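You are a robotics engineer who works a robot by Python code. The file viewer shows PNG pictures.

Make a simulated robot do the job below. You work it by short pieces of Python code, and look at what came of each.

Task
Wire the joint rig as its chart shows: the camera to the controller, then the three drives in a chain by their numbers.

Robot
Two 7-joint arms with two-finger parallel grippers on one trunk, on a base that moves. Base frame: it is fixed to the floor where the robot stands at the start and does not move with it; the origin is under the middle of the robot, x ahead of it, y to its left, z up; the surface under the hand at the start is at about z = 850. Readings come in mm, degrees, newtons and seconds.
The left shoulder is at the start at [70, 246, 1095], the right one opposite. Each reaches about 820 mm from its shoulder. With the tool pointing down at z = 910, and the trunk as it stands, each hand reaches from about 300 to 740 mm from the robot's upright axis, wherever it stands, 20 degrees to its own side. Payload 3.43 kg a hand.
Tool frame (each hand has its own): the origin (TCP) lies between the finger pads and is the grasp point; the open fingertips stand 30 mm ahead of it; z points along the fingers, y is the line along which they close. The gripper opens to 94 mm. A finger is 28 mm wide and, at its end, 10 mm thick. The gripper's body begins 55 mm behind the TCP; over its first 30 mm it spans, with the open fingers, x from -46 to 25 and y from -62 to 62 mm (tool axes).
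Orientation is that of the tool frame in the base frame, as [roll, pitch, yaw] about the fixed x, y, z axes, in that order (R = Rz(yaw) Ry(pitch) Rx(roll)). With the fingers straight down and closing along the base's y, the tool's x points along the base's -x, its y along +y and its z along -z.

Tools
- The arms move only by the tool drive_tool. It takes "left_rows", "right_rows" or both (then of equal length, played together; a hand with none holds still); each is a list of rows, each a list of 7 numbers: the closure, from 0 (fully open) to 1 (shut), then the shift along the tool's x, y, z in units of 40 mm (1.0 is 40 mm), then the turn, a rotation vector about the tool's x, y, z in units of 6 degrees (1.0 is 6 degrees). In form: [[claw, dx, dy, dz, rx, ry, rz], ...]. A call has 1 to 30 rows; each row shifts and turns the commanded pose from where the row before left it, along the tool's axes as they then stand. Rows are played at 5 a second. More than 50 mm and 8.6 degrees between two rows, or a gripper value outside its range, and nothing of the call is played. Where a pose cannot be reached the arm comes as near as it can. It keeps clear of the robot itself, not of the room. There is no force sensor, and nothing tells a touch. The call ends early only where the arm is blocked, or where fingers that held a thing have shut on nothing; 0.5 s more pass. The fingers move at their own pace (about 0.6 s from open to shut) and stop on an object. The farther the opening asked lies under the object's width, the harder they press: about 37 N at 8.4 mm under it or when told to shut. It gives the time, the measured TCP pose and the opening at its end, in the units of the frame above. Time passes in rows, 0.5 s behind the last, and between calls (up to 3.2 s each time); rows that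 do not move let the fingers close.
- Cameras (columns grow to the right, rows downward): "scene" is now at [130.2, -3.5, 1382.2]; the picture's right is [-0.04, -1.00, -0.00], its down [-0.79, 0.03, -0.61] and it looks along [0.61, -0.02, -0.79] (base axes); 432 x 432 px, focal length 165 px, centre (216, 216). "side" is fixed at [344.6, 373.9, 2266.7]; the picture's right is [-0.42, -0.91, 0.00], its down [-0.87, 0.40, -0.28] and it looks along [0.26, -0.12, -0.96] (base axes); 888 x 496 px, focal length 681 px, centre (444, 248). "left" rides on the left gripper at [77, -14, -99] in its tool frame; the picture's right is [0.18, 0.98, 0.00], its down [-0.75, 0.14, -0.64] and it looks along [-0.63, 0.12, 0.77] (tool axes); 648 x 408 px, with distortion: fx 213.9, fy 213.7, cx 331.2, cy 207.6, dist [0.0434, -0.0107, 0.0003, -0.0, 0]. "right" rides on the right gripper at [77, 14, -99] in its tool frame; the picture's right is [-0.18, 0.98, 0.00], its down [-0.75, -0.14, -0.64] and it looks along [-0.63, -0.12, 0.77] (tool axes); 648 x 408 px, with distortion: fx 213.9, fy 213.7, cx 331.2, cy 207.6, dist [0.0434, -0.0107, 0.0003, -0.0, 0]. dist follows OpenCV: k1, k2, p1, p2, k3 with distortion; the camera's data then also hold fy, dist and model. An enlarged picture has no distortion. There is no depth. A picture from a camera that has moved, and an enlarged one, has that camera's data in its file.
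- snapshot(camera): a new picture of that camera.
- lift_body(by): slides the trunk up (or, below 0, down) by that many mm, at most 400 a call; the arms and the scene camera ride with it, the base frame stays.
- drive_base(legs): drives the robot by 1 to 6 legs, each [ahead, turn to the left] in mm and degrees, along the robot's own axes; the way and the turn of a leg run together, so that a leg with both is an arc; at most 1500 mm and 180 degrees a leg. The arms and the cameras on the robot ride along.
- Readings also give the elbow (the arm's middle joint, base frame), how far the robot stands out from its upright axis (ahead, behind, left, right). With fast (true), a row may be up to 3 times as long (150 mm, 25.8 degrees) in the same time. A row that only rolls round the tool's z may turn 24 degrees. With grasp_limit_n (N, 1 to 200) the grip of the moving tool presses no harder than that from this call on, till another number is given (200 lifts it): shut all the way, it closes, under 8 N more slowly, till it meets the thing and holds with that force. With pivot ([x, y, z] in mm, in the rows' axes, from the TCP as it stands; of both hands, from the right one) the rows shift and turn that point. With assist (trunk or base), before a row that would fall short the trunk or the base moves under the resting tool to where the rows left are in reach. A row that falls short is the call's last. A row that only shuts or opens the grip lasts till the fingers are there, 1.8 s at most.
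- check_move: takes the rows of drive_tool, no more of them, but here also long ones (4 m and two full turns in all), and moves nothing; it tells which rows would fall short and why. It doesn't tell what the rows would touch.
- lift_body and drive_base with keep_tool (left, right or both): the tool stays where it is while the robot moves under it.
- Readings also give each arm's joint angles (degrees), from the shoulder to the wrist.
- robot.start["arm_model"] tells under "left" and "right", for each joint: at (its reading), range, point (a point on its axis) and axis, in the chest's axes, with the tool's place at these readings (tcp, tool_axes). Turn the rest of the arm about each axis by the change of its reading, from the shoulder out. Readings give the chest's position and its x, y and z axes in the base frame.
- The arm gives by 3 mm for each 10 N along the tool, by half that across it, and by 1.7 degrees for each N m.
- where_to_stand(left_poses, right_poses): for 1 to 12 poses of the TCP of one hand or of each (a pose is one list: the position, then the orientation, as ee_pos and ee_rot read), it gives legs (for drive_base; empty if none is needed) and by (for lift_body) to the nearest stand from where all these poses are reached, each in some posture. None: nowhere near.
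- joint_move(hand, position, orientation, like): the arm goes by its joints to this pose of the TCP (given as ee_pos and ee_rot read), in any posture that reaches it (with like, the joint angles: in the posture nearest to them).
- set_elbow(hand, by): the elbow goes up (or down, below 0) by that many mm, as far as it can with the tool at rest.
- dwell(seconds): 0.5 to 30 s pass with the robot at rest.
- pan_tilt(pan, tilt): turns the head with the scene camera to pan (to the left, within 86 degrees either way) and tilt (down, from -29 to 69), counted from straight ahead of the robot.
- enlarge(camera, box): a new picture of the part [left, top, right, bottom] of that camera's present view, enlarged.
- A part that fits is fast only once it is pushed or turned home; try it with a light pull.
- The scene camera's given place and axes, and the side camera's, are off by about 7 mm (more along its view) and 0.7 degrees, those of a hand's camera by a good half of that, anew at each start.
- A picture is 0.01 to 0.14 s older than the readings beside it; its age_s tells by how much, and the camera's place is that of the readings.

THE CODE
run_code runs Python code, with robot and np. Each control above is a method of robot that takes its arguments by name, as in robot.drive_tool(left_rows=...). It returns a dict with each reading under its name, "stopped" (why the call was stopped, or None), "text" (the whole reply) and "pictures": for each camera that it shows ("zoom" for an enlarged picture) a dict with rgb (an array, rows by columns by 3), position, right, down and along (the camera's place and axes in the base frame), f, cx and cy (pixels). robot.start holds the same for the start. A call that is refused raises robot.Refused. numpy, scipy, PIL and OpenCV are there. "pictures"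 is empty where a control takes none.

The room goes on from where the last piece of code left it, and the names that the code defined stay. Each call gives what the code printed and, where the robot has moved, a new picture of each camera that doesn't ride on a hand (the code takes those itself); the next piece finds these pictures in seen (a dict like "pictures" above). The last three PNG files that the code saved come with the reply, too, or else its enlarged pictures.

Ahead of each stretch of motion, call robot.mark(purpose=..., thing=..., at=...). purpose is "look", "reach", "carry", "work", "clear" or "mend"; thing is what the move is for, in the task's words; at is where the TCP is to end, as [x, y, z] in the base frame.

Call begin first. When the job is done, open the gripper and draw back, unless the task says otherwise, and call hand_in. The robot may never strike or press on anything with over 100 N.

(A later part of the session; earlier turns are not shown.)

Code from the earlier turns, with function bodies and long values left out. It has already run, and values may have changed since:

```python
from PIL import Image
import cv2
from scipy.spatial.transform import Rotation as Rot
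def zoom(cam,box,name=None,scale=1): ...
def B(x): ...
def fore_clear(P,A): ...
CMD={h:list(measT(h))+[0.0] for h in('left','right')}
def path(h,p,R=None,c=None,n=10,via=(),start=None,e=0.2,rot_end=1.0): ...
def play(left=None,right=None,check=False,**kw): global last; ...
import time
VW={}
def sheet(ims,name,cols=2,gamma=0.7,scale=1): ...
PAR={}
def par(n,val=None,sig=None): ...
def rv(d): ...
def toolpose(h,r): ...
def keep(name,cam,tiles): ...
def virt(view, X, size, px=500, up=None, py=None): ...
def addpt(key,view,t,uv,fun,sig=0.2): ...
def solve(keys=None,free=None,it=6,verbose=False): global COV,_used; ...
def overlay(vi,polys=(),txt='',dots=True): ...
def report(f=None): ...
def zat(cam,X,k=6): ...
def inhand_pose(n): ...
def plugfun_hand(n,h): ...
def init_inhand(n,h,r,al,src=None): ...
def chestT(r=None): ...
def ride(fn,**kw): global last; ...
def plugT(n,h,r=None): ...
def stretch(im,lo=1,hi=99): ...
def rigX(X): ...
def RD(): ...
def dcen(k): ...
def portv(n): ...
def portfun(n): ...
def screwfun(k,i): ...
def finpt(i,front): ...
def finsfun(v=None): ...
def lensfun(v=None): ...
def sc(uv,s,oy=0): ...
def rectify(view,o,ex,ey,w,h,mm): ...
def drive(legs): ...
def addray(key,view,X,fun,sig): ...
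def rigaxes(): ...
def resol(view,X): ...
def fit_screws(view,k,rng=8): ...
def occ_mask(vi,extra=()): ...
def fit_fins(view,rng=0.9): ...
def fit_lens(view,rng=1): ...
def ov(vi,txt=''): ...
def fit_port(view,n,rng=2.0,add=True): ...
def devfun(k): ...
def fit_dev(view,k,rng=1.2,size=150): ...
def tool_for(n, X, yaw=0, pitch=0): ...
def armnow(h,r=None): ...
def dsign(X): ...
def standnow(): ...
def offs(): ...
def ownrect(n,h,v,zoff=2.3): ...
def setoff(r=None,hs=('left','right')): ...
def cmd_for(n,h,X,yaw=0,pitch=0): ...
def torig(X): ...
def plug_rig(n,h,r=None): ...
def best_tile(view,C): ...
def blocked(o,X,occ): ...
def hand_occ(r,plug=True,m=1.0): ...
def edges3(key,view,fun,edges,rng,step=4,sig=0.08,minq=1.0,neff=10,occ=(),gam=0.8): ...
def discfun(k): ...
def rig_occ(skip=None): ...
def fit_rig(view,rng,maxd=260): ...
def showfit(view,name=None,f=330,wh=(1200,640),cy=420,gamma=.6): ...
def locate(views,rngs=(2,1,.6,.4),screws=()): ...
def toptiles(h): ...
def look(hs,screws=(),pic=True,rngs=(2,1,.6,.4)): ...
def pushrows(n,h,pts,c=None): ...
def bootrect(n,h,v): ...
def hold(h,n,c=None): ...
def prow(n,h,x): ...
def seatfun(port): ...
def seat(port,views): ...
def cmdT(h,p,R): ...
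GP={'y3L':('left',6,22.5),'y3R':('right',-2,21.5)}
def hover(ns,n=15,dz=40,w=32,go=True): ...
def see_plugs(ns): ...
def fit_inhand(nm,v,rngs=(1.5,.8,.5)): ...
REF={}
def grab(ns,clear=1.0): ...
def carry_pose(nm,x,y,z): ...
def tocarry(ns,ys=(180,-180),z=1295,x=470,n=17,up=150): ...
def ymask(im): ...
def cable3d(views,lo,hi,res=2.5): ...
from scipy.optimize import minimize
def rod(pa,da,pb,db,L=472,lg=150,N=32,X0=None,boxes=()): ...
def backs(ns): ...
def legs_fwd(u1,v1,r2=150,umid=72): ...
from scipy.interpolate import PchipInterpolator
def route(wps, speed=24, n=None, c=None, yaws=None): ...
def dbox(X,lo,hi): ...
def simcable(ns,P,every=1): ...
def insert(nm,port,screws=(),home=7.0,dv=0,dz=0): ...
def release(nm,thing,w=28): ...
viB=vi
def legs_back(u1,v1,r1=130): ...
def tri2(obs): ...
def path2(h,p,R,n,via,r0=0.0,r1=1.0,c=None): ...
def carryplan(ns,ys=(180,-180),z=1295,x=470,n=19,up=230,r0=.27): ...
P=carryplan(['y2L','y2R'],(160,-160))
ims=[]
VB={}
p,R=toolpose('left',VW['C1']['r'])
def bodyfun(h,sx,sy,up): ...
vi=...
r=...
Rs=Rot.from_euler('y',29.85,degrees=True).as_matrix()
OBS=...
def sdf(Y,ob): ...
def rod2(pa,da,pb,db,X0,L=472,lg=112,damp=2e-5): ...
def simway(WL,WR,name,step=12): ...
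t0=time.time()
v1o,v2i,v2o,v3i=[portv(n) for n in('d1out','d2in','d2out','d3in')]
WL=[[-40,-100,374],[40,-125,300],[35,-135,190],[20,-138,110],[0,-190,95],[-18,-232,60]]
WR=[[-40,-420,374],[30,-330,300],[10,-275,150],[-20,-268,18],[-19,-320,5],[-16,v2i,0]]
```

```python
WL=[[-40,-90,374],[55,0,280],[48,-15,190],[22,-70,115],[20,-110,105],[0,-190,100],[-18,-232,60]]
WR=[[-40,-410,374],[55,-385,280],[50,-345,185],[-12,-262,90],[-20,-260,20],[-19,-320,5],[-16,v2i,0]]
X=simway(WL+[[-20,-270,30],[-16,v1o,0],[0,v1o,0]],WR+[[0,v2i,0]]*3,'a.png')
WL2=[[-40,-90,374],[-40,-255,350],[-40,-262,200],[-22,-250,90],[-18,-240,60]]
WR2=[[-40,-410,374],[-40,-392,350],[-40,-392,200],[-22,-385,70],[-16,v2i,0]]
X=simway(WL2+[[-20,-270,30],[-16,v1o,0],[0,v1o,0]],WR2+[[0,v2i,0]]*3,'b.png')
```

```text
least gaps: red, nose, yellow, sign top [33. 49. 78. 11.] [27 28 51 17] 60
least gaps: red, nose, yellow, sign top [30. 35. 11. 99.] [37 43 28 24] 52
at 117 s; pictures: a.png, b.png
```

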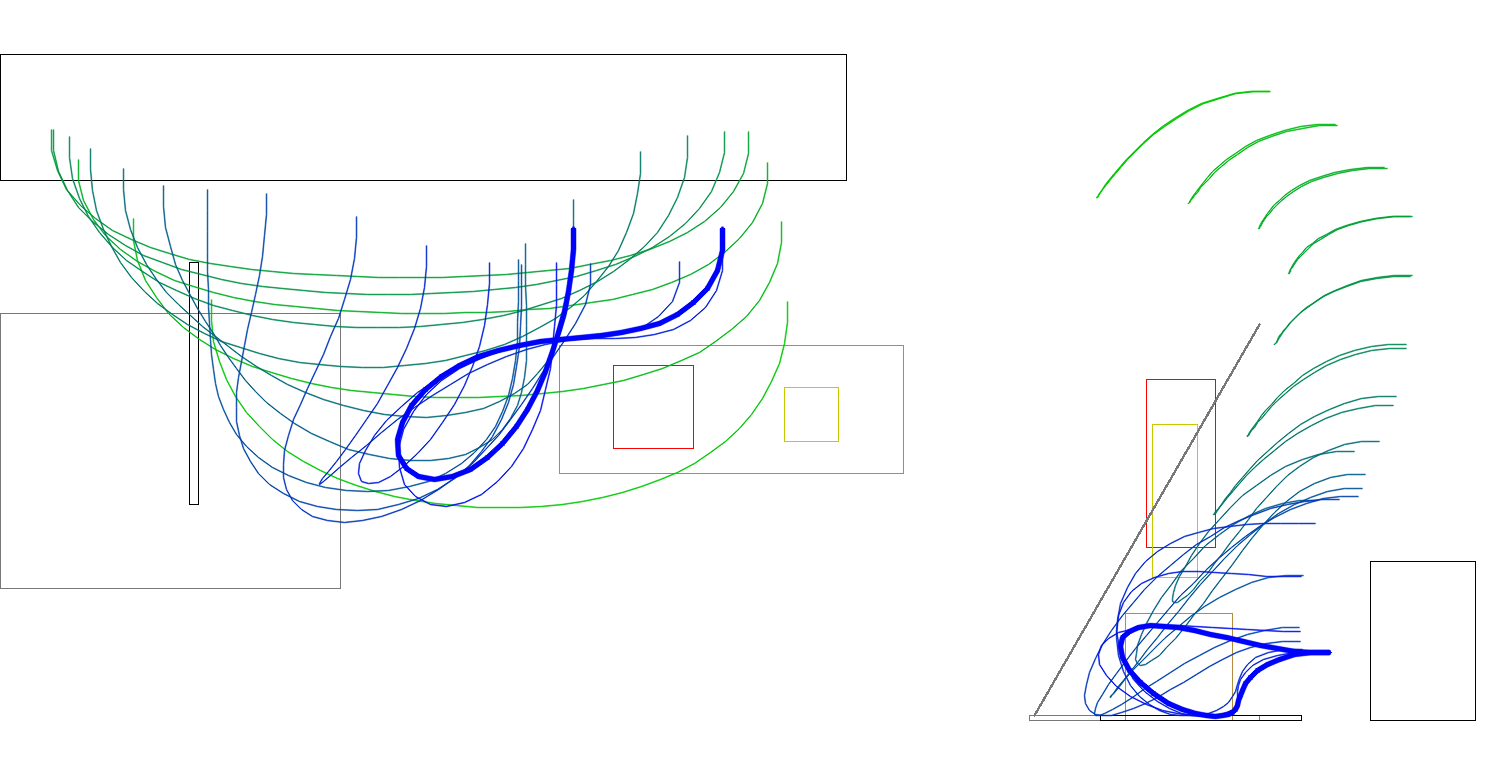

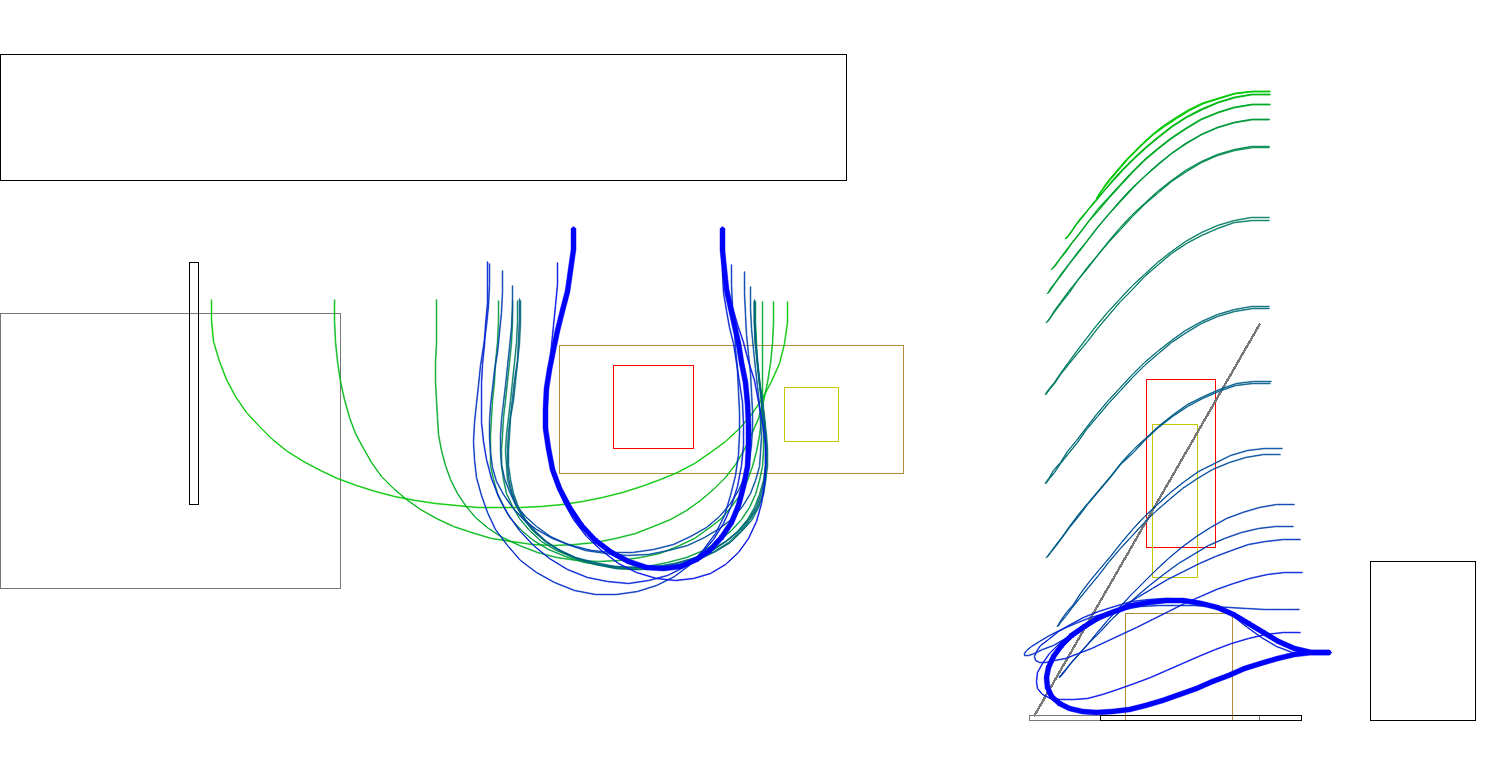

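```python
def legs_line(u1,v1):
    u0,v0,h0,_=standnow();hd=np.degrees(np.arctan2(v1-v0,u1-u0));return [[0,hd-h0],[np.hypot(u1-u0,v1-v0),0],[0,-hd]]
lg_=legs_line(120,560);print(lg_)
r=drive(lg_)
vs=look(['left','right'],screws=[('left','3'),('left','1'),('right','1'),('right','2')]);setoff()
print(plug_rig('y2L','left'),plug_rig('y2R','right'))
P=route({'y2L':[[-20,-235,330],[-20,-243,200],[-20,-240,110],[-18,-236,60]],'y2R':[[-20,-388,330],[-20,-381,195],[-19,-378,85],[-16,v2i,0]]})
r=play(**P,check=True)
sheet([stretch(bootrect('y2L','left',v)) for v in(REF['y2L'],vs[0])]+[stretch(bootrect('y2R','right',v)) for v in(REF['y2R'],vs[1])],'c.png',4,.8)
```

```text
[[0, np.float64(94.45376951568669)], [np.float64(686.7497563142449), 0], [0, np.float64(-91.37911098578809)]]
t 128.9 stopped None chest [ 137.26  574.87 1248.7 ] base [277.3, 523.2, -15.1]
  left [ 609.1   734.16 1293.4 ] err [-3.92  0.78 -1.48] rot [-0.22 -0.19 -0.3 ] w 14.9 q [ 160.   25.   38.   96.   -3.  -98. -112.] elb [ 325.  924. 1496.]
  right [ 606.63  411.37 1294.1 ] err [-1.73  2.37 -2.24] rot [ 0.03 -0.05 -0.84] w 14.9 q [ 159.   25.   39.   95.   -3.  -99. -111.] elb [ 323.  222. 1491.]
heading -0.5724095677069245 [-829.0, 11.0]
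('finends', 'L32') 16 0.03 | ('dev3', 'L32') 17 0.06 | ('disc3', 'L32') 34 0.18 | ('dev1', 'L32') 12 0.22 | ('disc1', 'L32') 52 0.12 | ('dev2', 'R32') 12 0.02 | ('disc2', 'R32') 49 0.10 | ('fins', 'L32') 24 0.19 | 
left true-cmd [-4.25 -0.01 -1.29] [-0.21 -0.03 -0.52]
right true-cmd [-2.57  2.1  -1.03] [ 0.12  0.16 -0.97]
(array([ -50.43, -139.23,  373.2 ]), array([-0.12,  0.05, -0.38])) (array([ -50.19, -461.74,  375.09]), array([ 0.15,  0.38, -0.52]))
left_rows 22 max mm 27.56245249847565 max deg 0.021481636482083316
right_rows 22 max mm 26.629637711750355 max deg 0.03567832452271891
every row is in reach
at 129 s; pictures: scene, side, a.png, b.png, c.png
```

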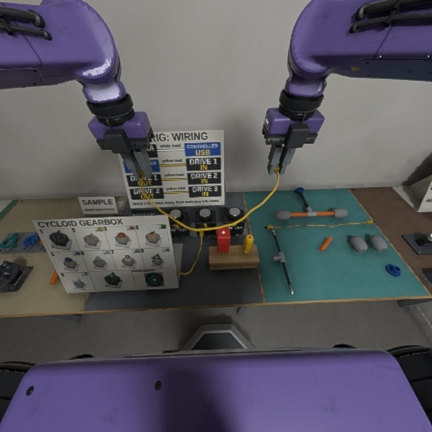

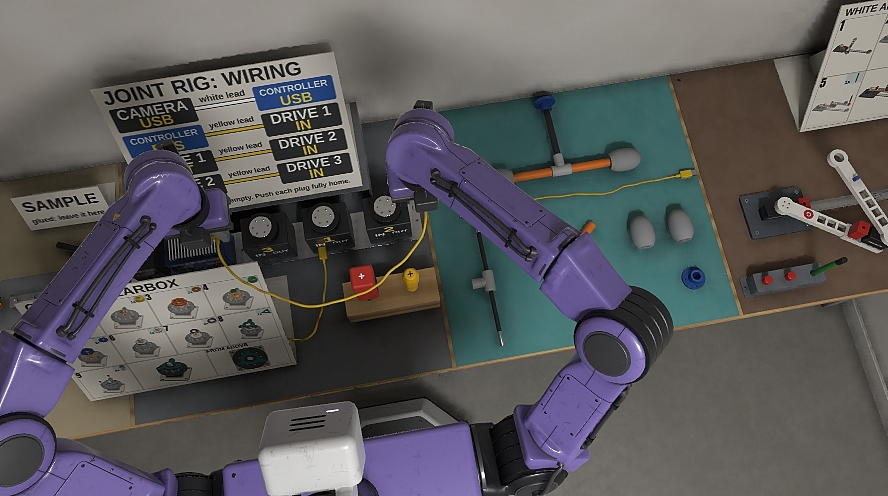

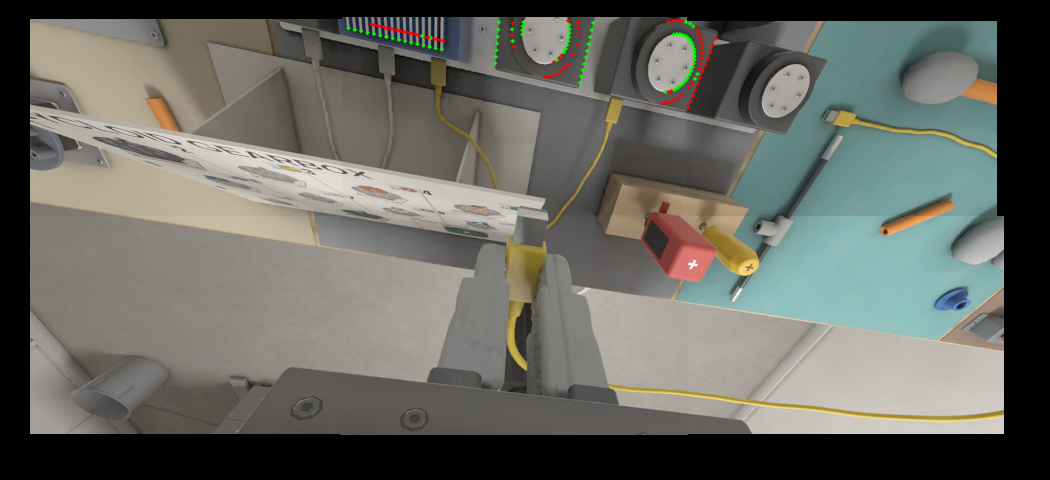

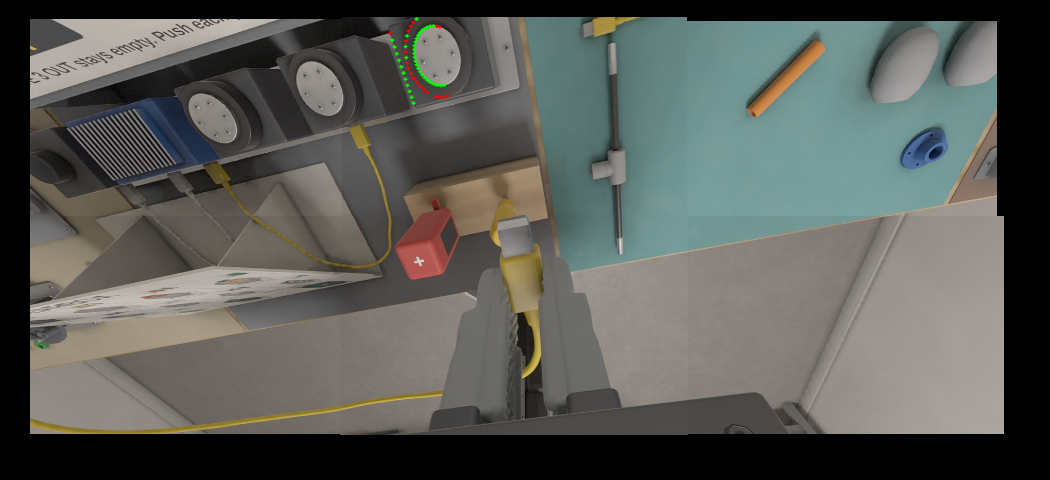

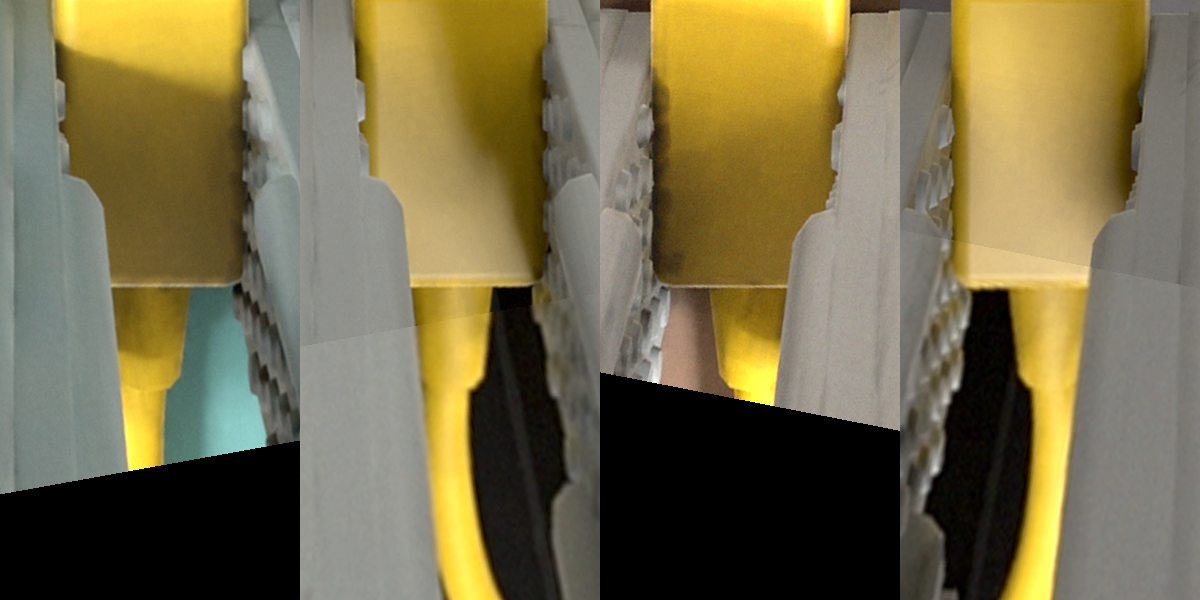

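```python
P=route({'y2L':[[-20,-240,345]],'y2R':[[-20,-382,345]]})
r=play(**P)
keep('C33','scene',[zoom('scene',[150,150,310,310])]);keep('S33','side',[zoom('side',[220,180,520,400])])
G=cable3d(['C33','S33'],(430,440,1040),(660,700,1260),2)
for z in np.arange(1060,1250,20):
    g=G[abs(G[:,2]-z)<5]
    if len(g): print(z,[g[m].mean(0).round() for m in(g[:,1]>560,g[:,1]<=560) if m.any()])
X=rod(*backs(['y2L','y2R']),472,112);print(X[::4].round())
sheet([overlay(virt('C33',[540,560,1130],420,600,up=[0,0,1]),[X]),overlay(virt('S33',[560,560,1130],320,600,up=[1,0,0]),[X])],'a.png',2)
```

```text
t 131.0 stopped None chest [ 138.48  573.74 1249.5 ] base [277.2, 523.2, -15.0]
  left [ 640.02  632.57 1267.1 ] err [-3.06  0.26  0.43] rot [-0.34 -0.04 -0.28] w 14.9 q [ 150.   10.   44.   83.   -1.  -94. -109.] elb [ 374.  850. 1486.]
  right [ 636.36  490.94 1265.4 ] err [-2.31  2.45 -0.69] rot [-0.12  0.14 -0.88] w 14.9 q [ 150.   13.   44.   86.   -3.  -94. -110.] elb [ 366.  283. 1487.]
1060 [array([ 558.,  608., 1060.]), array([ 552.,  466., 1060.])]
1080 [array([ 554.,  611., 1080.]), array([ 551.,  476., 1080.])]
1100 [array([ 556.,  615., 1100.]), array([ 551.,  491., 1100.])]
1120 [array([ 539.,  612., 1120.]), array([ 528.,  517., 1120.])]
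1140 [array([ 545.,  621., 1140.]), array([ 520.,  515., 1140.])]
1160 [array([ 555.,  627., 1160.]), array([ 521.,  508., 1160.])]
1180 [array([ 556.,  627., 1180.]), array([ 526.,  505., 1180.])]
1200 [array([ 556.,  624., 1200.]), array([ 542.,  501., 1200.])]
1220 [array([ 566.,  620., 1220.]), array([ 556.,  498., 1220.])]
1240 [array([ 570.,  617., 1240.]), array([ 555.,  501., 1240.])]
[[ 635.  633. 1242.]
 [ 579.  636. 1227.]
 [ 534.  636. 1188.]
 [ 500.  614. 1147.]
 [ 484.  563. 1126.]
 [ 499.  511. 1146.]
 [ 533.  489. 1187.]
 [ 577.  488. 1225.]
 [ 633.  491. 1240.]]
at 131 s; pictures: scene, side, a.png
```

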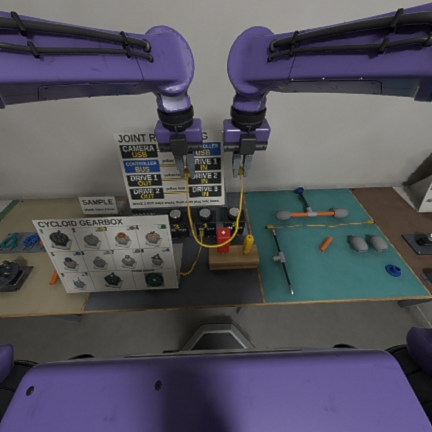

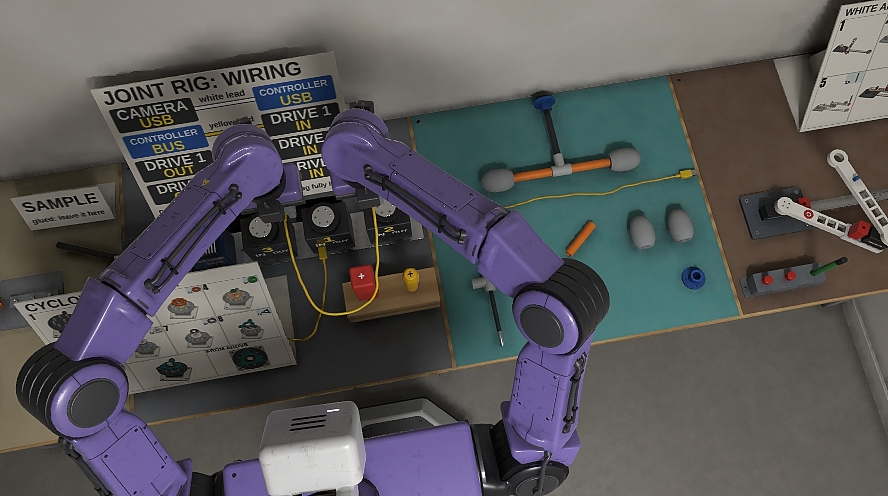

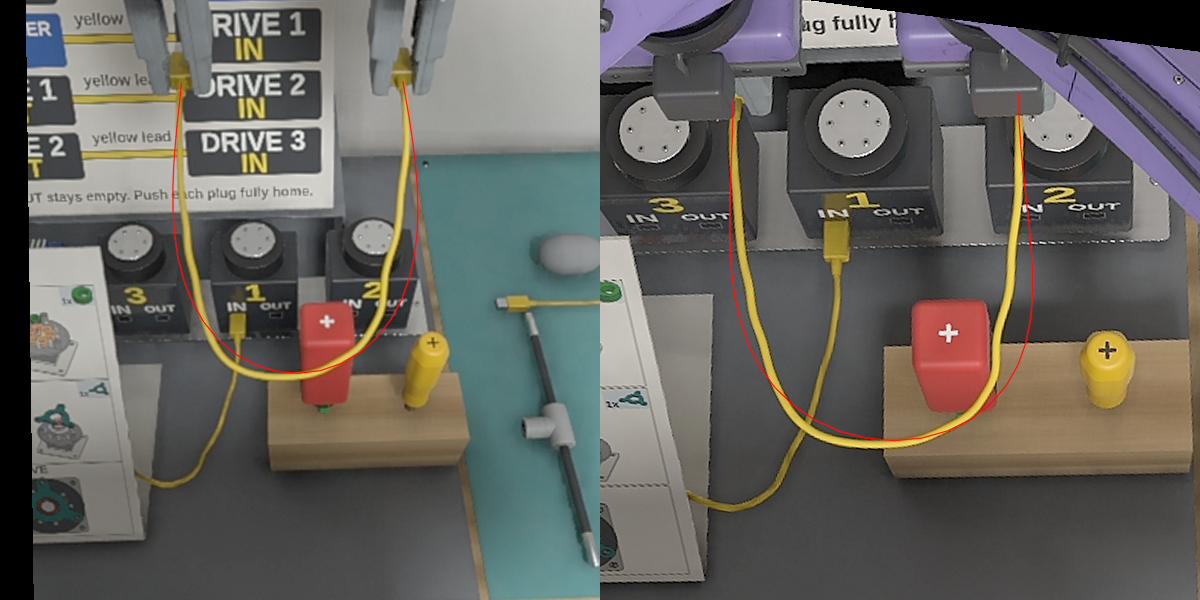

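```python
robot.mark(purpose='carry',thing='second yellow lead, plug for DRIVE 2 IN',at=B(tool_for('y2R',[-16,v2i,0])[0]).tolist())
P=route({'y2L':[[-20,-249,280],[-20,-249,190],[-20,-246,105],[-18,-236,55]],'y2R':[[-20,-392,280],[-20,-392,185],[-19,-389,75],[-16,v2i,0]]})
r=play(**P,check=True)
if 'every row' in r['text']:
    r=play(**P)
    vs=look(['right','left'],screws=[('left','1'),('right','2')]);setoff()
    print(plug_rig('y2L','left'),plug_rig('y2R','right'),v2i,fore_clear(*armnow('left')))
    sheet([zoom('side',[260,200,480,380])['rgb'],zoom('scene',[170,200,280,310])['rgb']],'c.png',2)
```

```text
left_rows 18 max mm 22.344370283776215 max deg 1.0199535309435034e-16
right_rows 18 max mm 22.774380706063297 max deg 1.0166294091003762e-16
every row is in reach
t 135.0 stopped None chest [ 138.38  573.71 1249.5 ] base [277.3, 523.2, -15.0]
  left [642.5  634.55 976.4 ] err [-2.59 -1.75 -0.27] rot [-0.34 -0.04 -0.28] w 14.9 q [ 125.    2.   32.   94.  -30.  -49. -115.] elb [ 460.  813. 1392.]
  right [641.27 498.31 920.8 ] err [-1.42  1.71 -0.29] rot [-0.02  0.14 -0.68] w 14.9 q [ 116.    2.   30.   91.  -38.  -44. -114.] elb [ 477.  334. 1356.]
('dev1', 'R33') 15 0.04 | ('disc2', 'R33') 50 0.11 | ('dev3', 'L33') 21 0.05 | ('disc3', 'L33') 23 0.09 | ('disc1', 'L33') 45 0.09 | ('dev2', 'L33') 12 0.03 | ('disc2', 'L33') 4 0.03 | ('dev2', 'R33') 9 0.09 | 
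left true-cmd [-3.07 -1.57  0.09] [-0.36  0.11 -0.35]
right true-cmd [-1.3   2.47 -0.16] [-0.08  0.34 -0.84]
(array([ -16.87, -237.56,   56.33]), array([-0.16,  0.13,  0.17])) (array([ -14.81, -373.54,    0.8 ]), array([-0.2 ,  0.18,  0.13])) -373.8732621172965 (np.float64(95.9364001628782), np.float64(96.8650974541543), array([-0.44,  0.53,  0.72]))
at 135 s; pictures: scene, side, a.png, b.png, c.png
```

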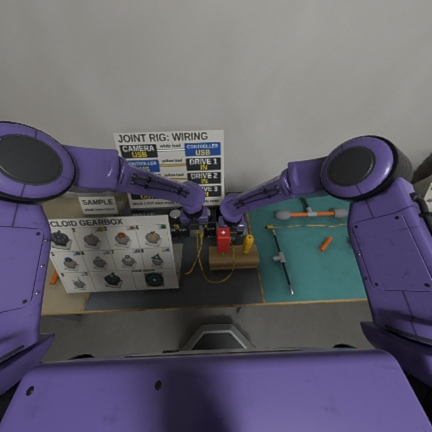

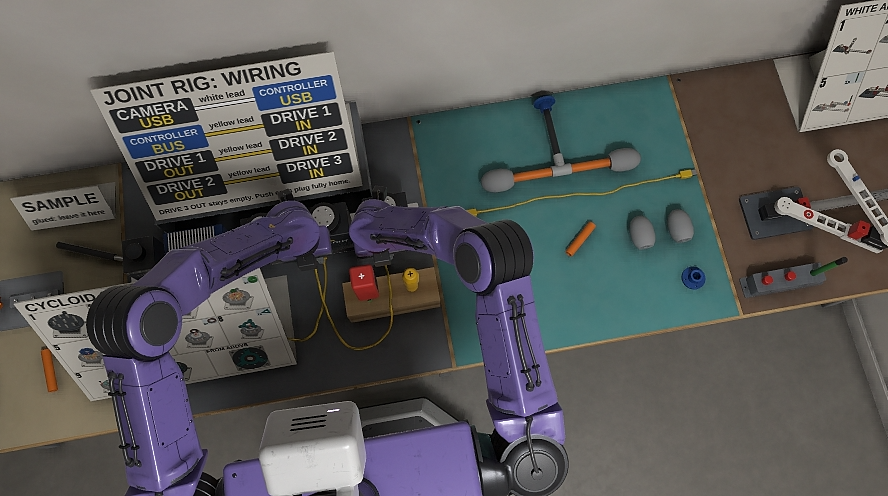

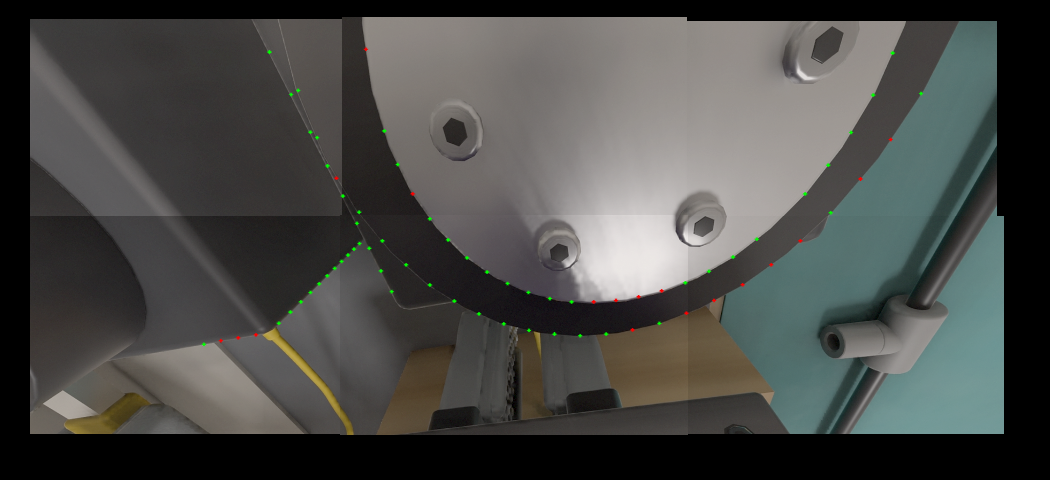

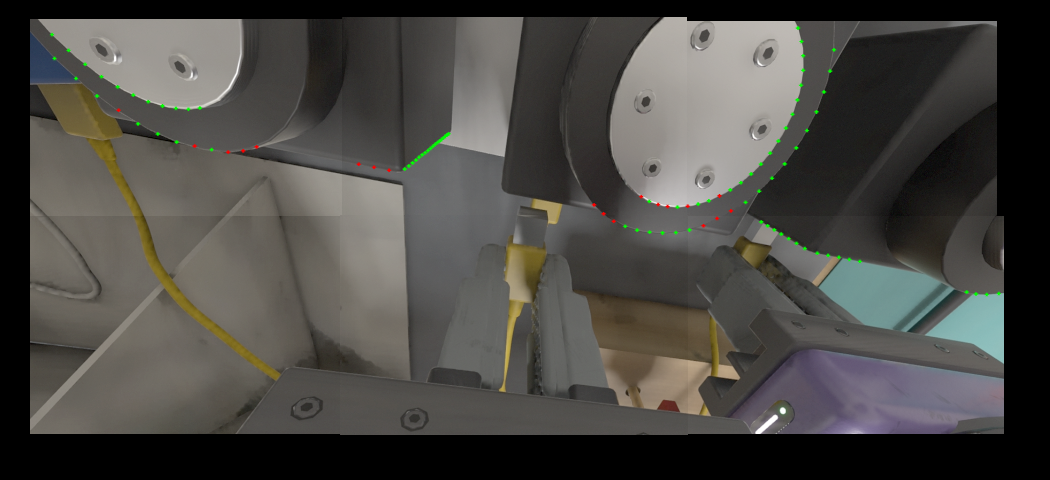

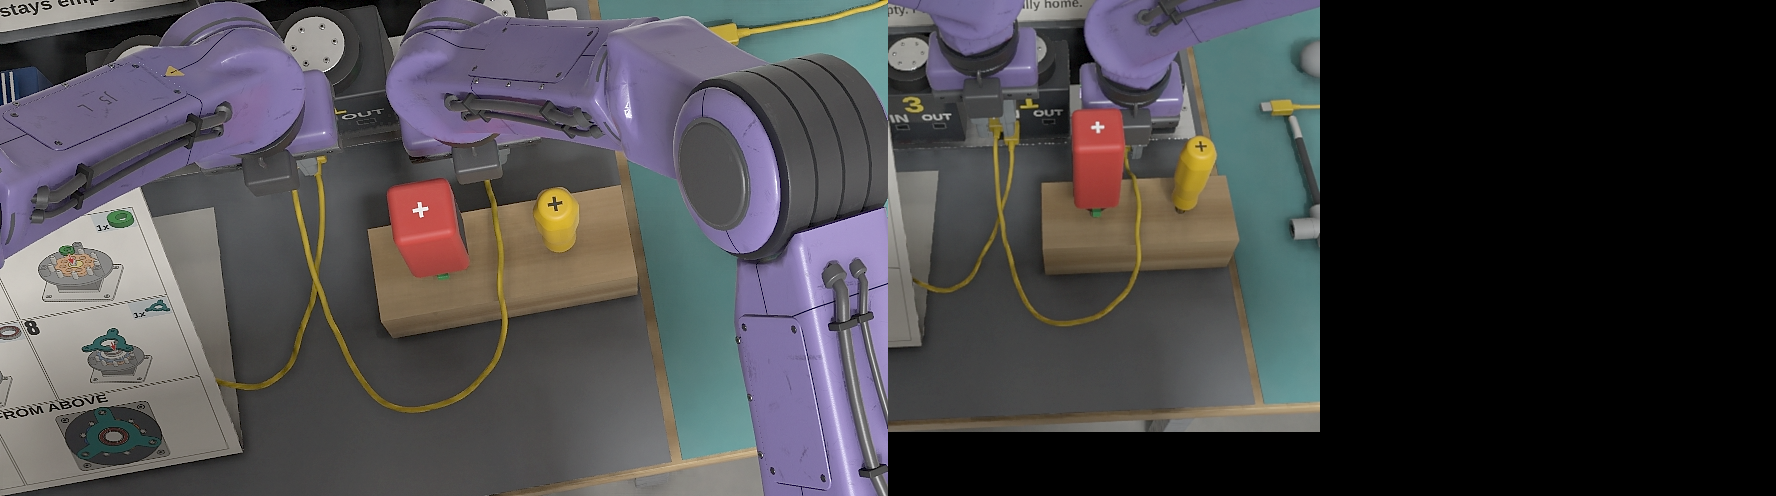

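```python
def insert(nm,port,screws=(),home=7.0,dv=0,dz=0,pitch=0):
    h=GP[nm][0];v=portv(port)+dv;x0=plug_rig(nm,h)[0][0]
    rows=lambda xs:[(*cmd_for(nm,h,[x,v,dz],0,pitch),CMD[h][2]) for x in xs]
    robot.mark(purpose='work',thing='yellow plug into DRIVE %s %s'%(port[1],port[2:].upper()),at=B(tool_for(nm,[0,v,0])[0]).tolist())
    play(**{h:rows([max(-15,x0+.7),-13,-11,-8])})
    look([h],screws);x=plug_rig(nm,h);print('entry',x)
    if x[0][0]>-10.8:
        play(**{h:rows((-4,0,3.5,home,home,2,-1.7))})
        look([h],screws);print('after the pull',plug_rig(nm,h))
insert('y2R','d2in',[('right','2')],dv=0.15)
```

```text
t 136.4 stopped None chest [ 137.94  573.8  1249.5 ] base [277.2, 523.2, -15.0]
  left [641.99 634.52 976.6 ] err [-3.1  -1.78 -0.07] rot [-0.34 -0.04 -0.28] w 14.9 q [ 125.    2.   32.   94.  -30.  -49. -115.] elb [ 462.  814. 1394.]
  right [646.08 498.1  918.6 ] err [-3.35  1.75 -1.62] rot [ 0.28  0.12 -0.63] w 14.9 q [ 116.    2.   30.   90.  -38.  -44. -115.] elb [ 475.  332. 1354.]
('dev1', 'R34') 14 0.04 | ('disc2', 'R34') 57 0.10 | 
entry (array([  -9.09, -374.01,   -0.05]), array([ 0.32, -0.2 ,  0.19]))
t 138.2 stopped None chest [ 138.54  575.1  1249.1 ] base [277.5, 523.1, -15.0]
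  left [643.32 635.38 975.8 ] err [-1.77 -0.92 -0.87] rot [-0.34  0.16 -0.28] w 14.9 q [ 125.    2.   32.   94.  -30.  -49. -115.] elb [ 462.  814. 1394.]
  right [655.63 498.71 918.7 ] err [-0.09  2.38 -1.52] rot [ 0.38  0.02 -0.62] w 14.9 q [ 115.    2.   31.   88.  -38.  -45. -116.] elb [ 480.  331. 1349.]
('dev1', 'R35') 13 0.03 | ('disc2', 'R35') 71 0.07 | 
after the pull (array([   0.37, -373.94,   -0.24]), array([ 0.36, -0.35,  0.24]))
at 138 s; pictures: scene, side, a.png
```

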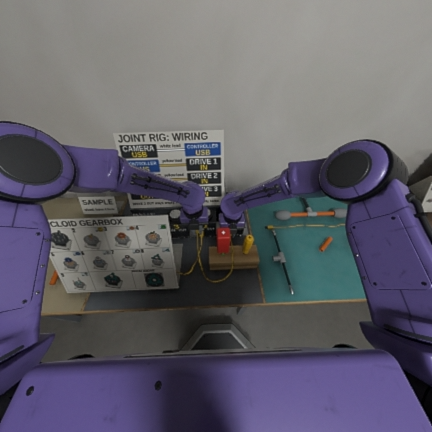

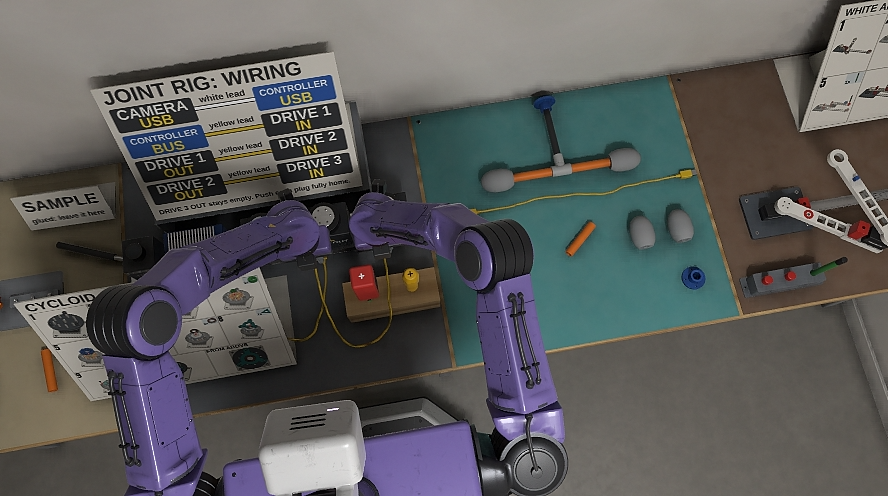

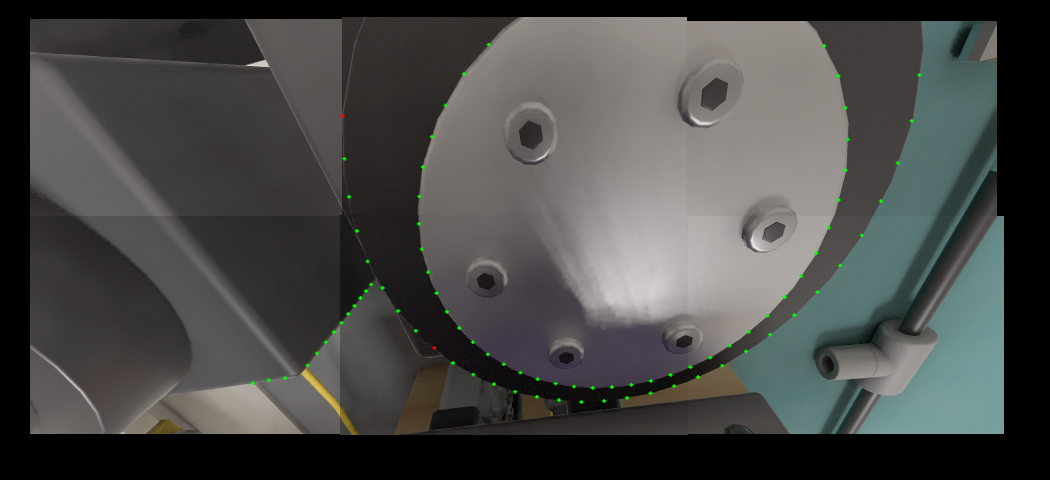

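```python
release('y2R','yellow plug in DRIVE 2 IN')
PR=path('right',*cmd_for('y2R','right',[-30,-470,300]),None,14,via=[cmd_for('y2R','right',[-3,v2i,60])[0],cmd_for('y2R','right',[-3,-440,130])[0]])
PL=hold('left',5)+path('left',*cmd_for('y2L','left',[-16.5,v1o,0],0,-0.6),None,9,via=[cmd_for('y2L','left',[-18,v1o,48])[0]])
print([(int(prow('y2L','left',a)[1]-prow('y2R','right',b)[1]),int(prow('y2R','right',b)[2]-prow('y2L','left',a)[2])) for a,b in zip(PL,PR)])
robot.mark(purpose='carry',thing='second yellow lead, plug for DRIVE 1 OUT',at=B(PL[-1][0]).tolist())
r=play(PL,PR,check=True)
if 'every row' in r['text']:
    r=play(PL,PR)
    vs=look(['left','right'],screws=[('left','1'),('right','2'),('right','3')]);setoff();print(plug_rig('y2L','left'),v1o,fore_clear(*armnow('left')))
    VW[vs[1]]['tiles']+=zat('right',[rigX([-20,v2i,0])])
    sheet(seat('d2in',[vs[1]])+[zoom('scene',[170,200,280,310])['rgb']],'c.png',2,.6,1.4)
```

```text
t 138.7 stopped None chest [ 137.07  574.4  1249.5 ] base [277.3, 523.2, -15.0]
  left [642.84 634.43 977.  ] err [-2.25 -1.87  0.33] rot [-0.34 -0.04 -0.28] w 14.9 q [ 125.    2.   32.   94.  -30.  -49. -115.] elb [ 462.  814. 1394.]
  right [654.27 499.19 919.5 ] err [-1.46  2.85 -0.72] rot [ 0.18 -0.08 -0.73] w 27.9 q [ 115.    2.   30.   88.  -38.  -45. -115.] elb [ 476.  327. 1348.]
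[(136, -51), (138, -36), (145, -12), (156, 14), (167, 40), (175, 66), (176, 95), (175, 125), (174, 158), (173, 194), (174, 231), (176, 267), (178, 291), (179, 300)]
left_rows 14 max mm 11.979901822692403 max deg 0.10694768402390843
right_rows 14 max mm 28.38874469931568 max deg 0.0
every row is in reach
t 142.1 stopped None chest [ 137.38  574.38 1249.5 ] base [277.3, 523.2, -15.0]
  left [639.91 579.86 918.7 ] err [-5.04 -3.12 -1.37] rot [-0.39 -0.01 -0.6 ] w 14.9 q [ 115.   -8.   31.   84.  -32.  -46. -111.] elb [ 479.  761. 1348.]
  right [ 624.72  400.55 1219.8 ] err [-2.37  0.39 -0.42] rot [ 0.38  0.02 -0.52] w 27.9 q [ 155.   25.   34.  100.  -13.  -84. -118.] elb [ 345.  217. 1481.]
('dev3', 'L36') 4 0.04 | ('dev1', 'L36') 8 0.10 | ('disc1', 'L36') 45 0.04 | ('dev2', 'L36') 16 0.12 | ('dev2', 'R36') 29 0.12 | ('disc2', 'R36') 55 0.12 | 
left true-cmd [-4.78 -1.41 -0.63] [-0.36  0.02 -0.69]
right true-cmd [-2.41  0.94 -0.35] [ 0.28 -0.04 -0.64]
(array([ -18.17, -290.83,   -0.68]), array([ 0.01, -0.69, -0.34])) -290.86925983882963 (np.float64(103.4894587526404), np.float64(131.55412104591778), array([-0.38,  0.53,  0.76]))
d2in seat [ 0.31  0.   -0.  ]
at 142 s; pictures: scene, side, a.png, b.png, c.png
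```

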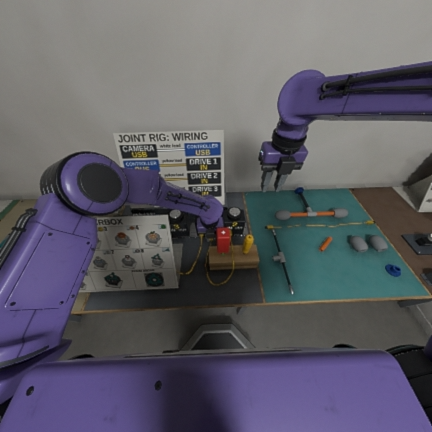

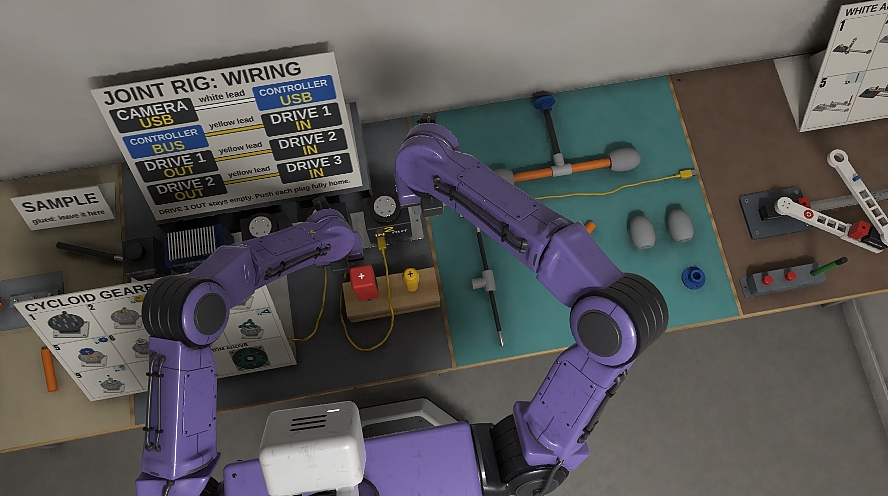

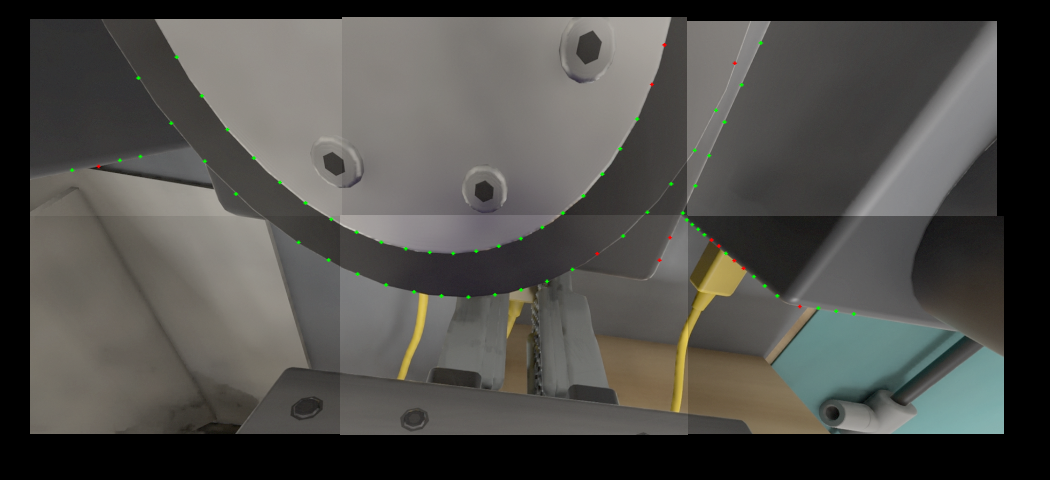

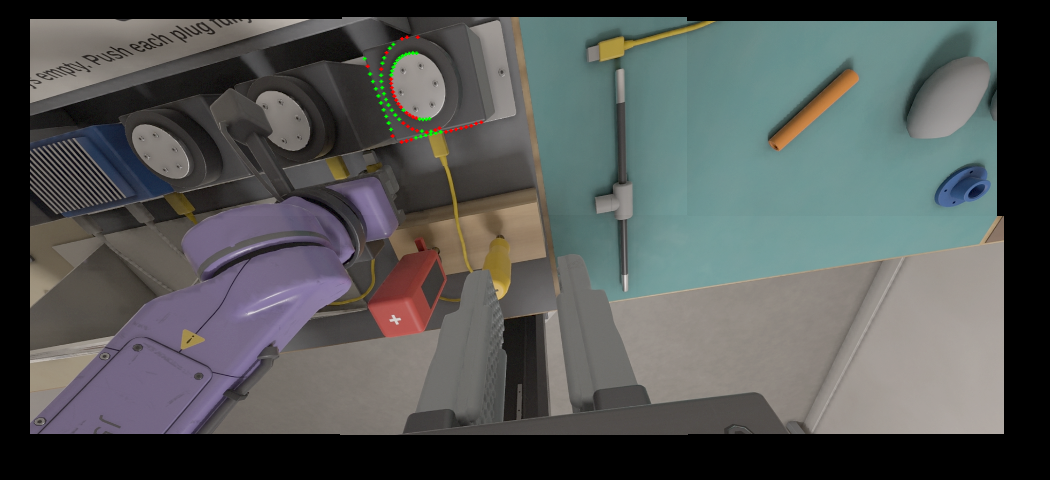

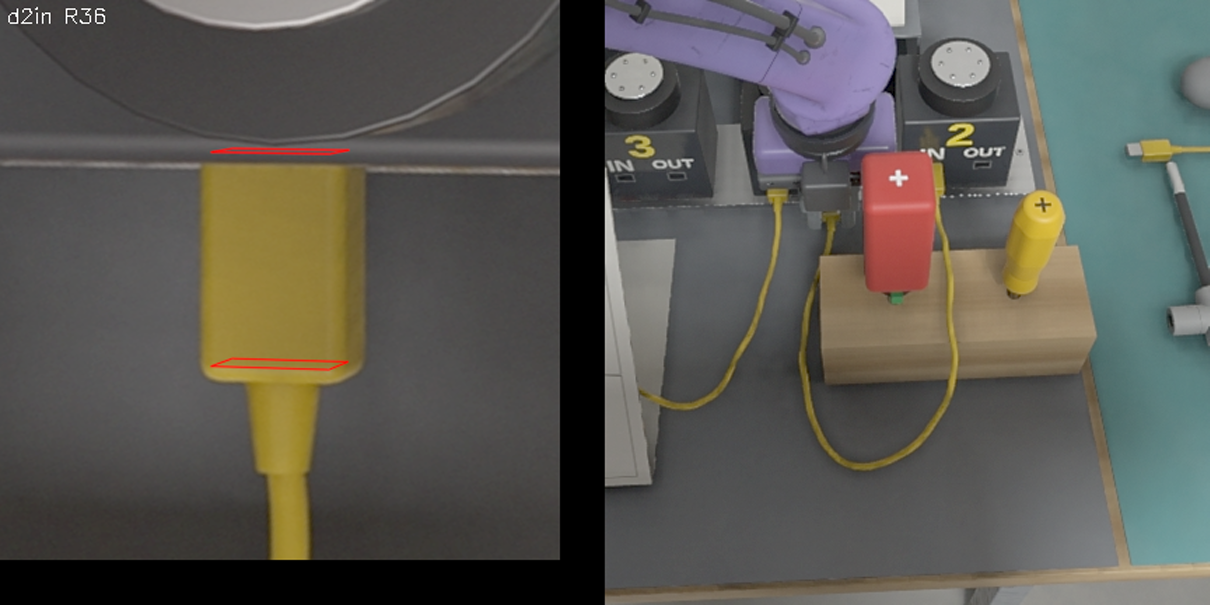

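```python
VW['R36']['tiles']+=zat('right',[armnow('left')[0][5]],4)
keep('S36','side',zat('side',[armnow('left')[0][5]]));keep('C36','scene',zat('scene',[armnow('left')[0][5]]))
insert('y2L','d1out',[('left','1')],pitch=-0.6)
```

```text
t 143.2 stopped None chest [ 136.94  574.48 1249.5 ] base [277.2, 523.2, -15.0]
  left [649.94 581.42 920.2 ] err [-5.22 -1.37 -0.59] rot [-0.29  0.   -0.53] w 14.9 q [ 114.   -8.   32.   81.  -31.  -48. -112.] elb [ 481.  763. 1342.]
  right [ 624.35  400.76 1220.  ] err [-2.73  0.61 -0.22] rot [ 0.18  0.02 -0.63] w 27.9 q [ 155.   25.   34.  100.  -13.  -84. -118.] elb [ 345.  217. 1481.]
('dev3', 'L37') 5 0.07 | ('dev1', 'L37') 9 0.13 | ('disc1', 'L37') 55 0.07 | ('dev2', 'L37') 16 0.11 | 
entry (array([  -8.94, -291.05,    0.19]), array([ 0.08, -0.45,  0.11]))
t 144.8 stopped None chest [ 137.67  574.87 1249.1 ] base [277.5, 523.1, -15.0]
  left [658.4  579.48 919.8 ] err [-3.07 -3.3  -0.99] rot [-0.39 -0.2  -0.54] w 14.9 q [ 113.   -8.   32.   80.  -30.  -48. -113.] elb [ 482.  763. 1340.]
  right [ 625.46  401.26 1219.7 ] err [-1.62  1.1  -0.52] rot [ 0.38 -0.18 -0.72] w 27.9 q [ 155.   25.   34.  100.  -13.  -84. -118.] elb [ 345.  217. 1481.]
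('dev3', 'L38') 6 0.05 | ('dev1', 'L38') 11 0.05 | ('disc1', 'L38') 69 0.08 | ('dev2', 'L38') 15 0.04 | 
after the pull (array([   0.56, -290.91,    0.08]), array([ 0.09, -0.78,  0.13]))
at 145 s; pictures: scene, side, a.png
```

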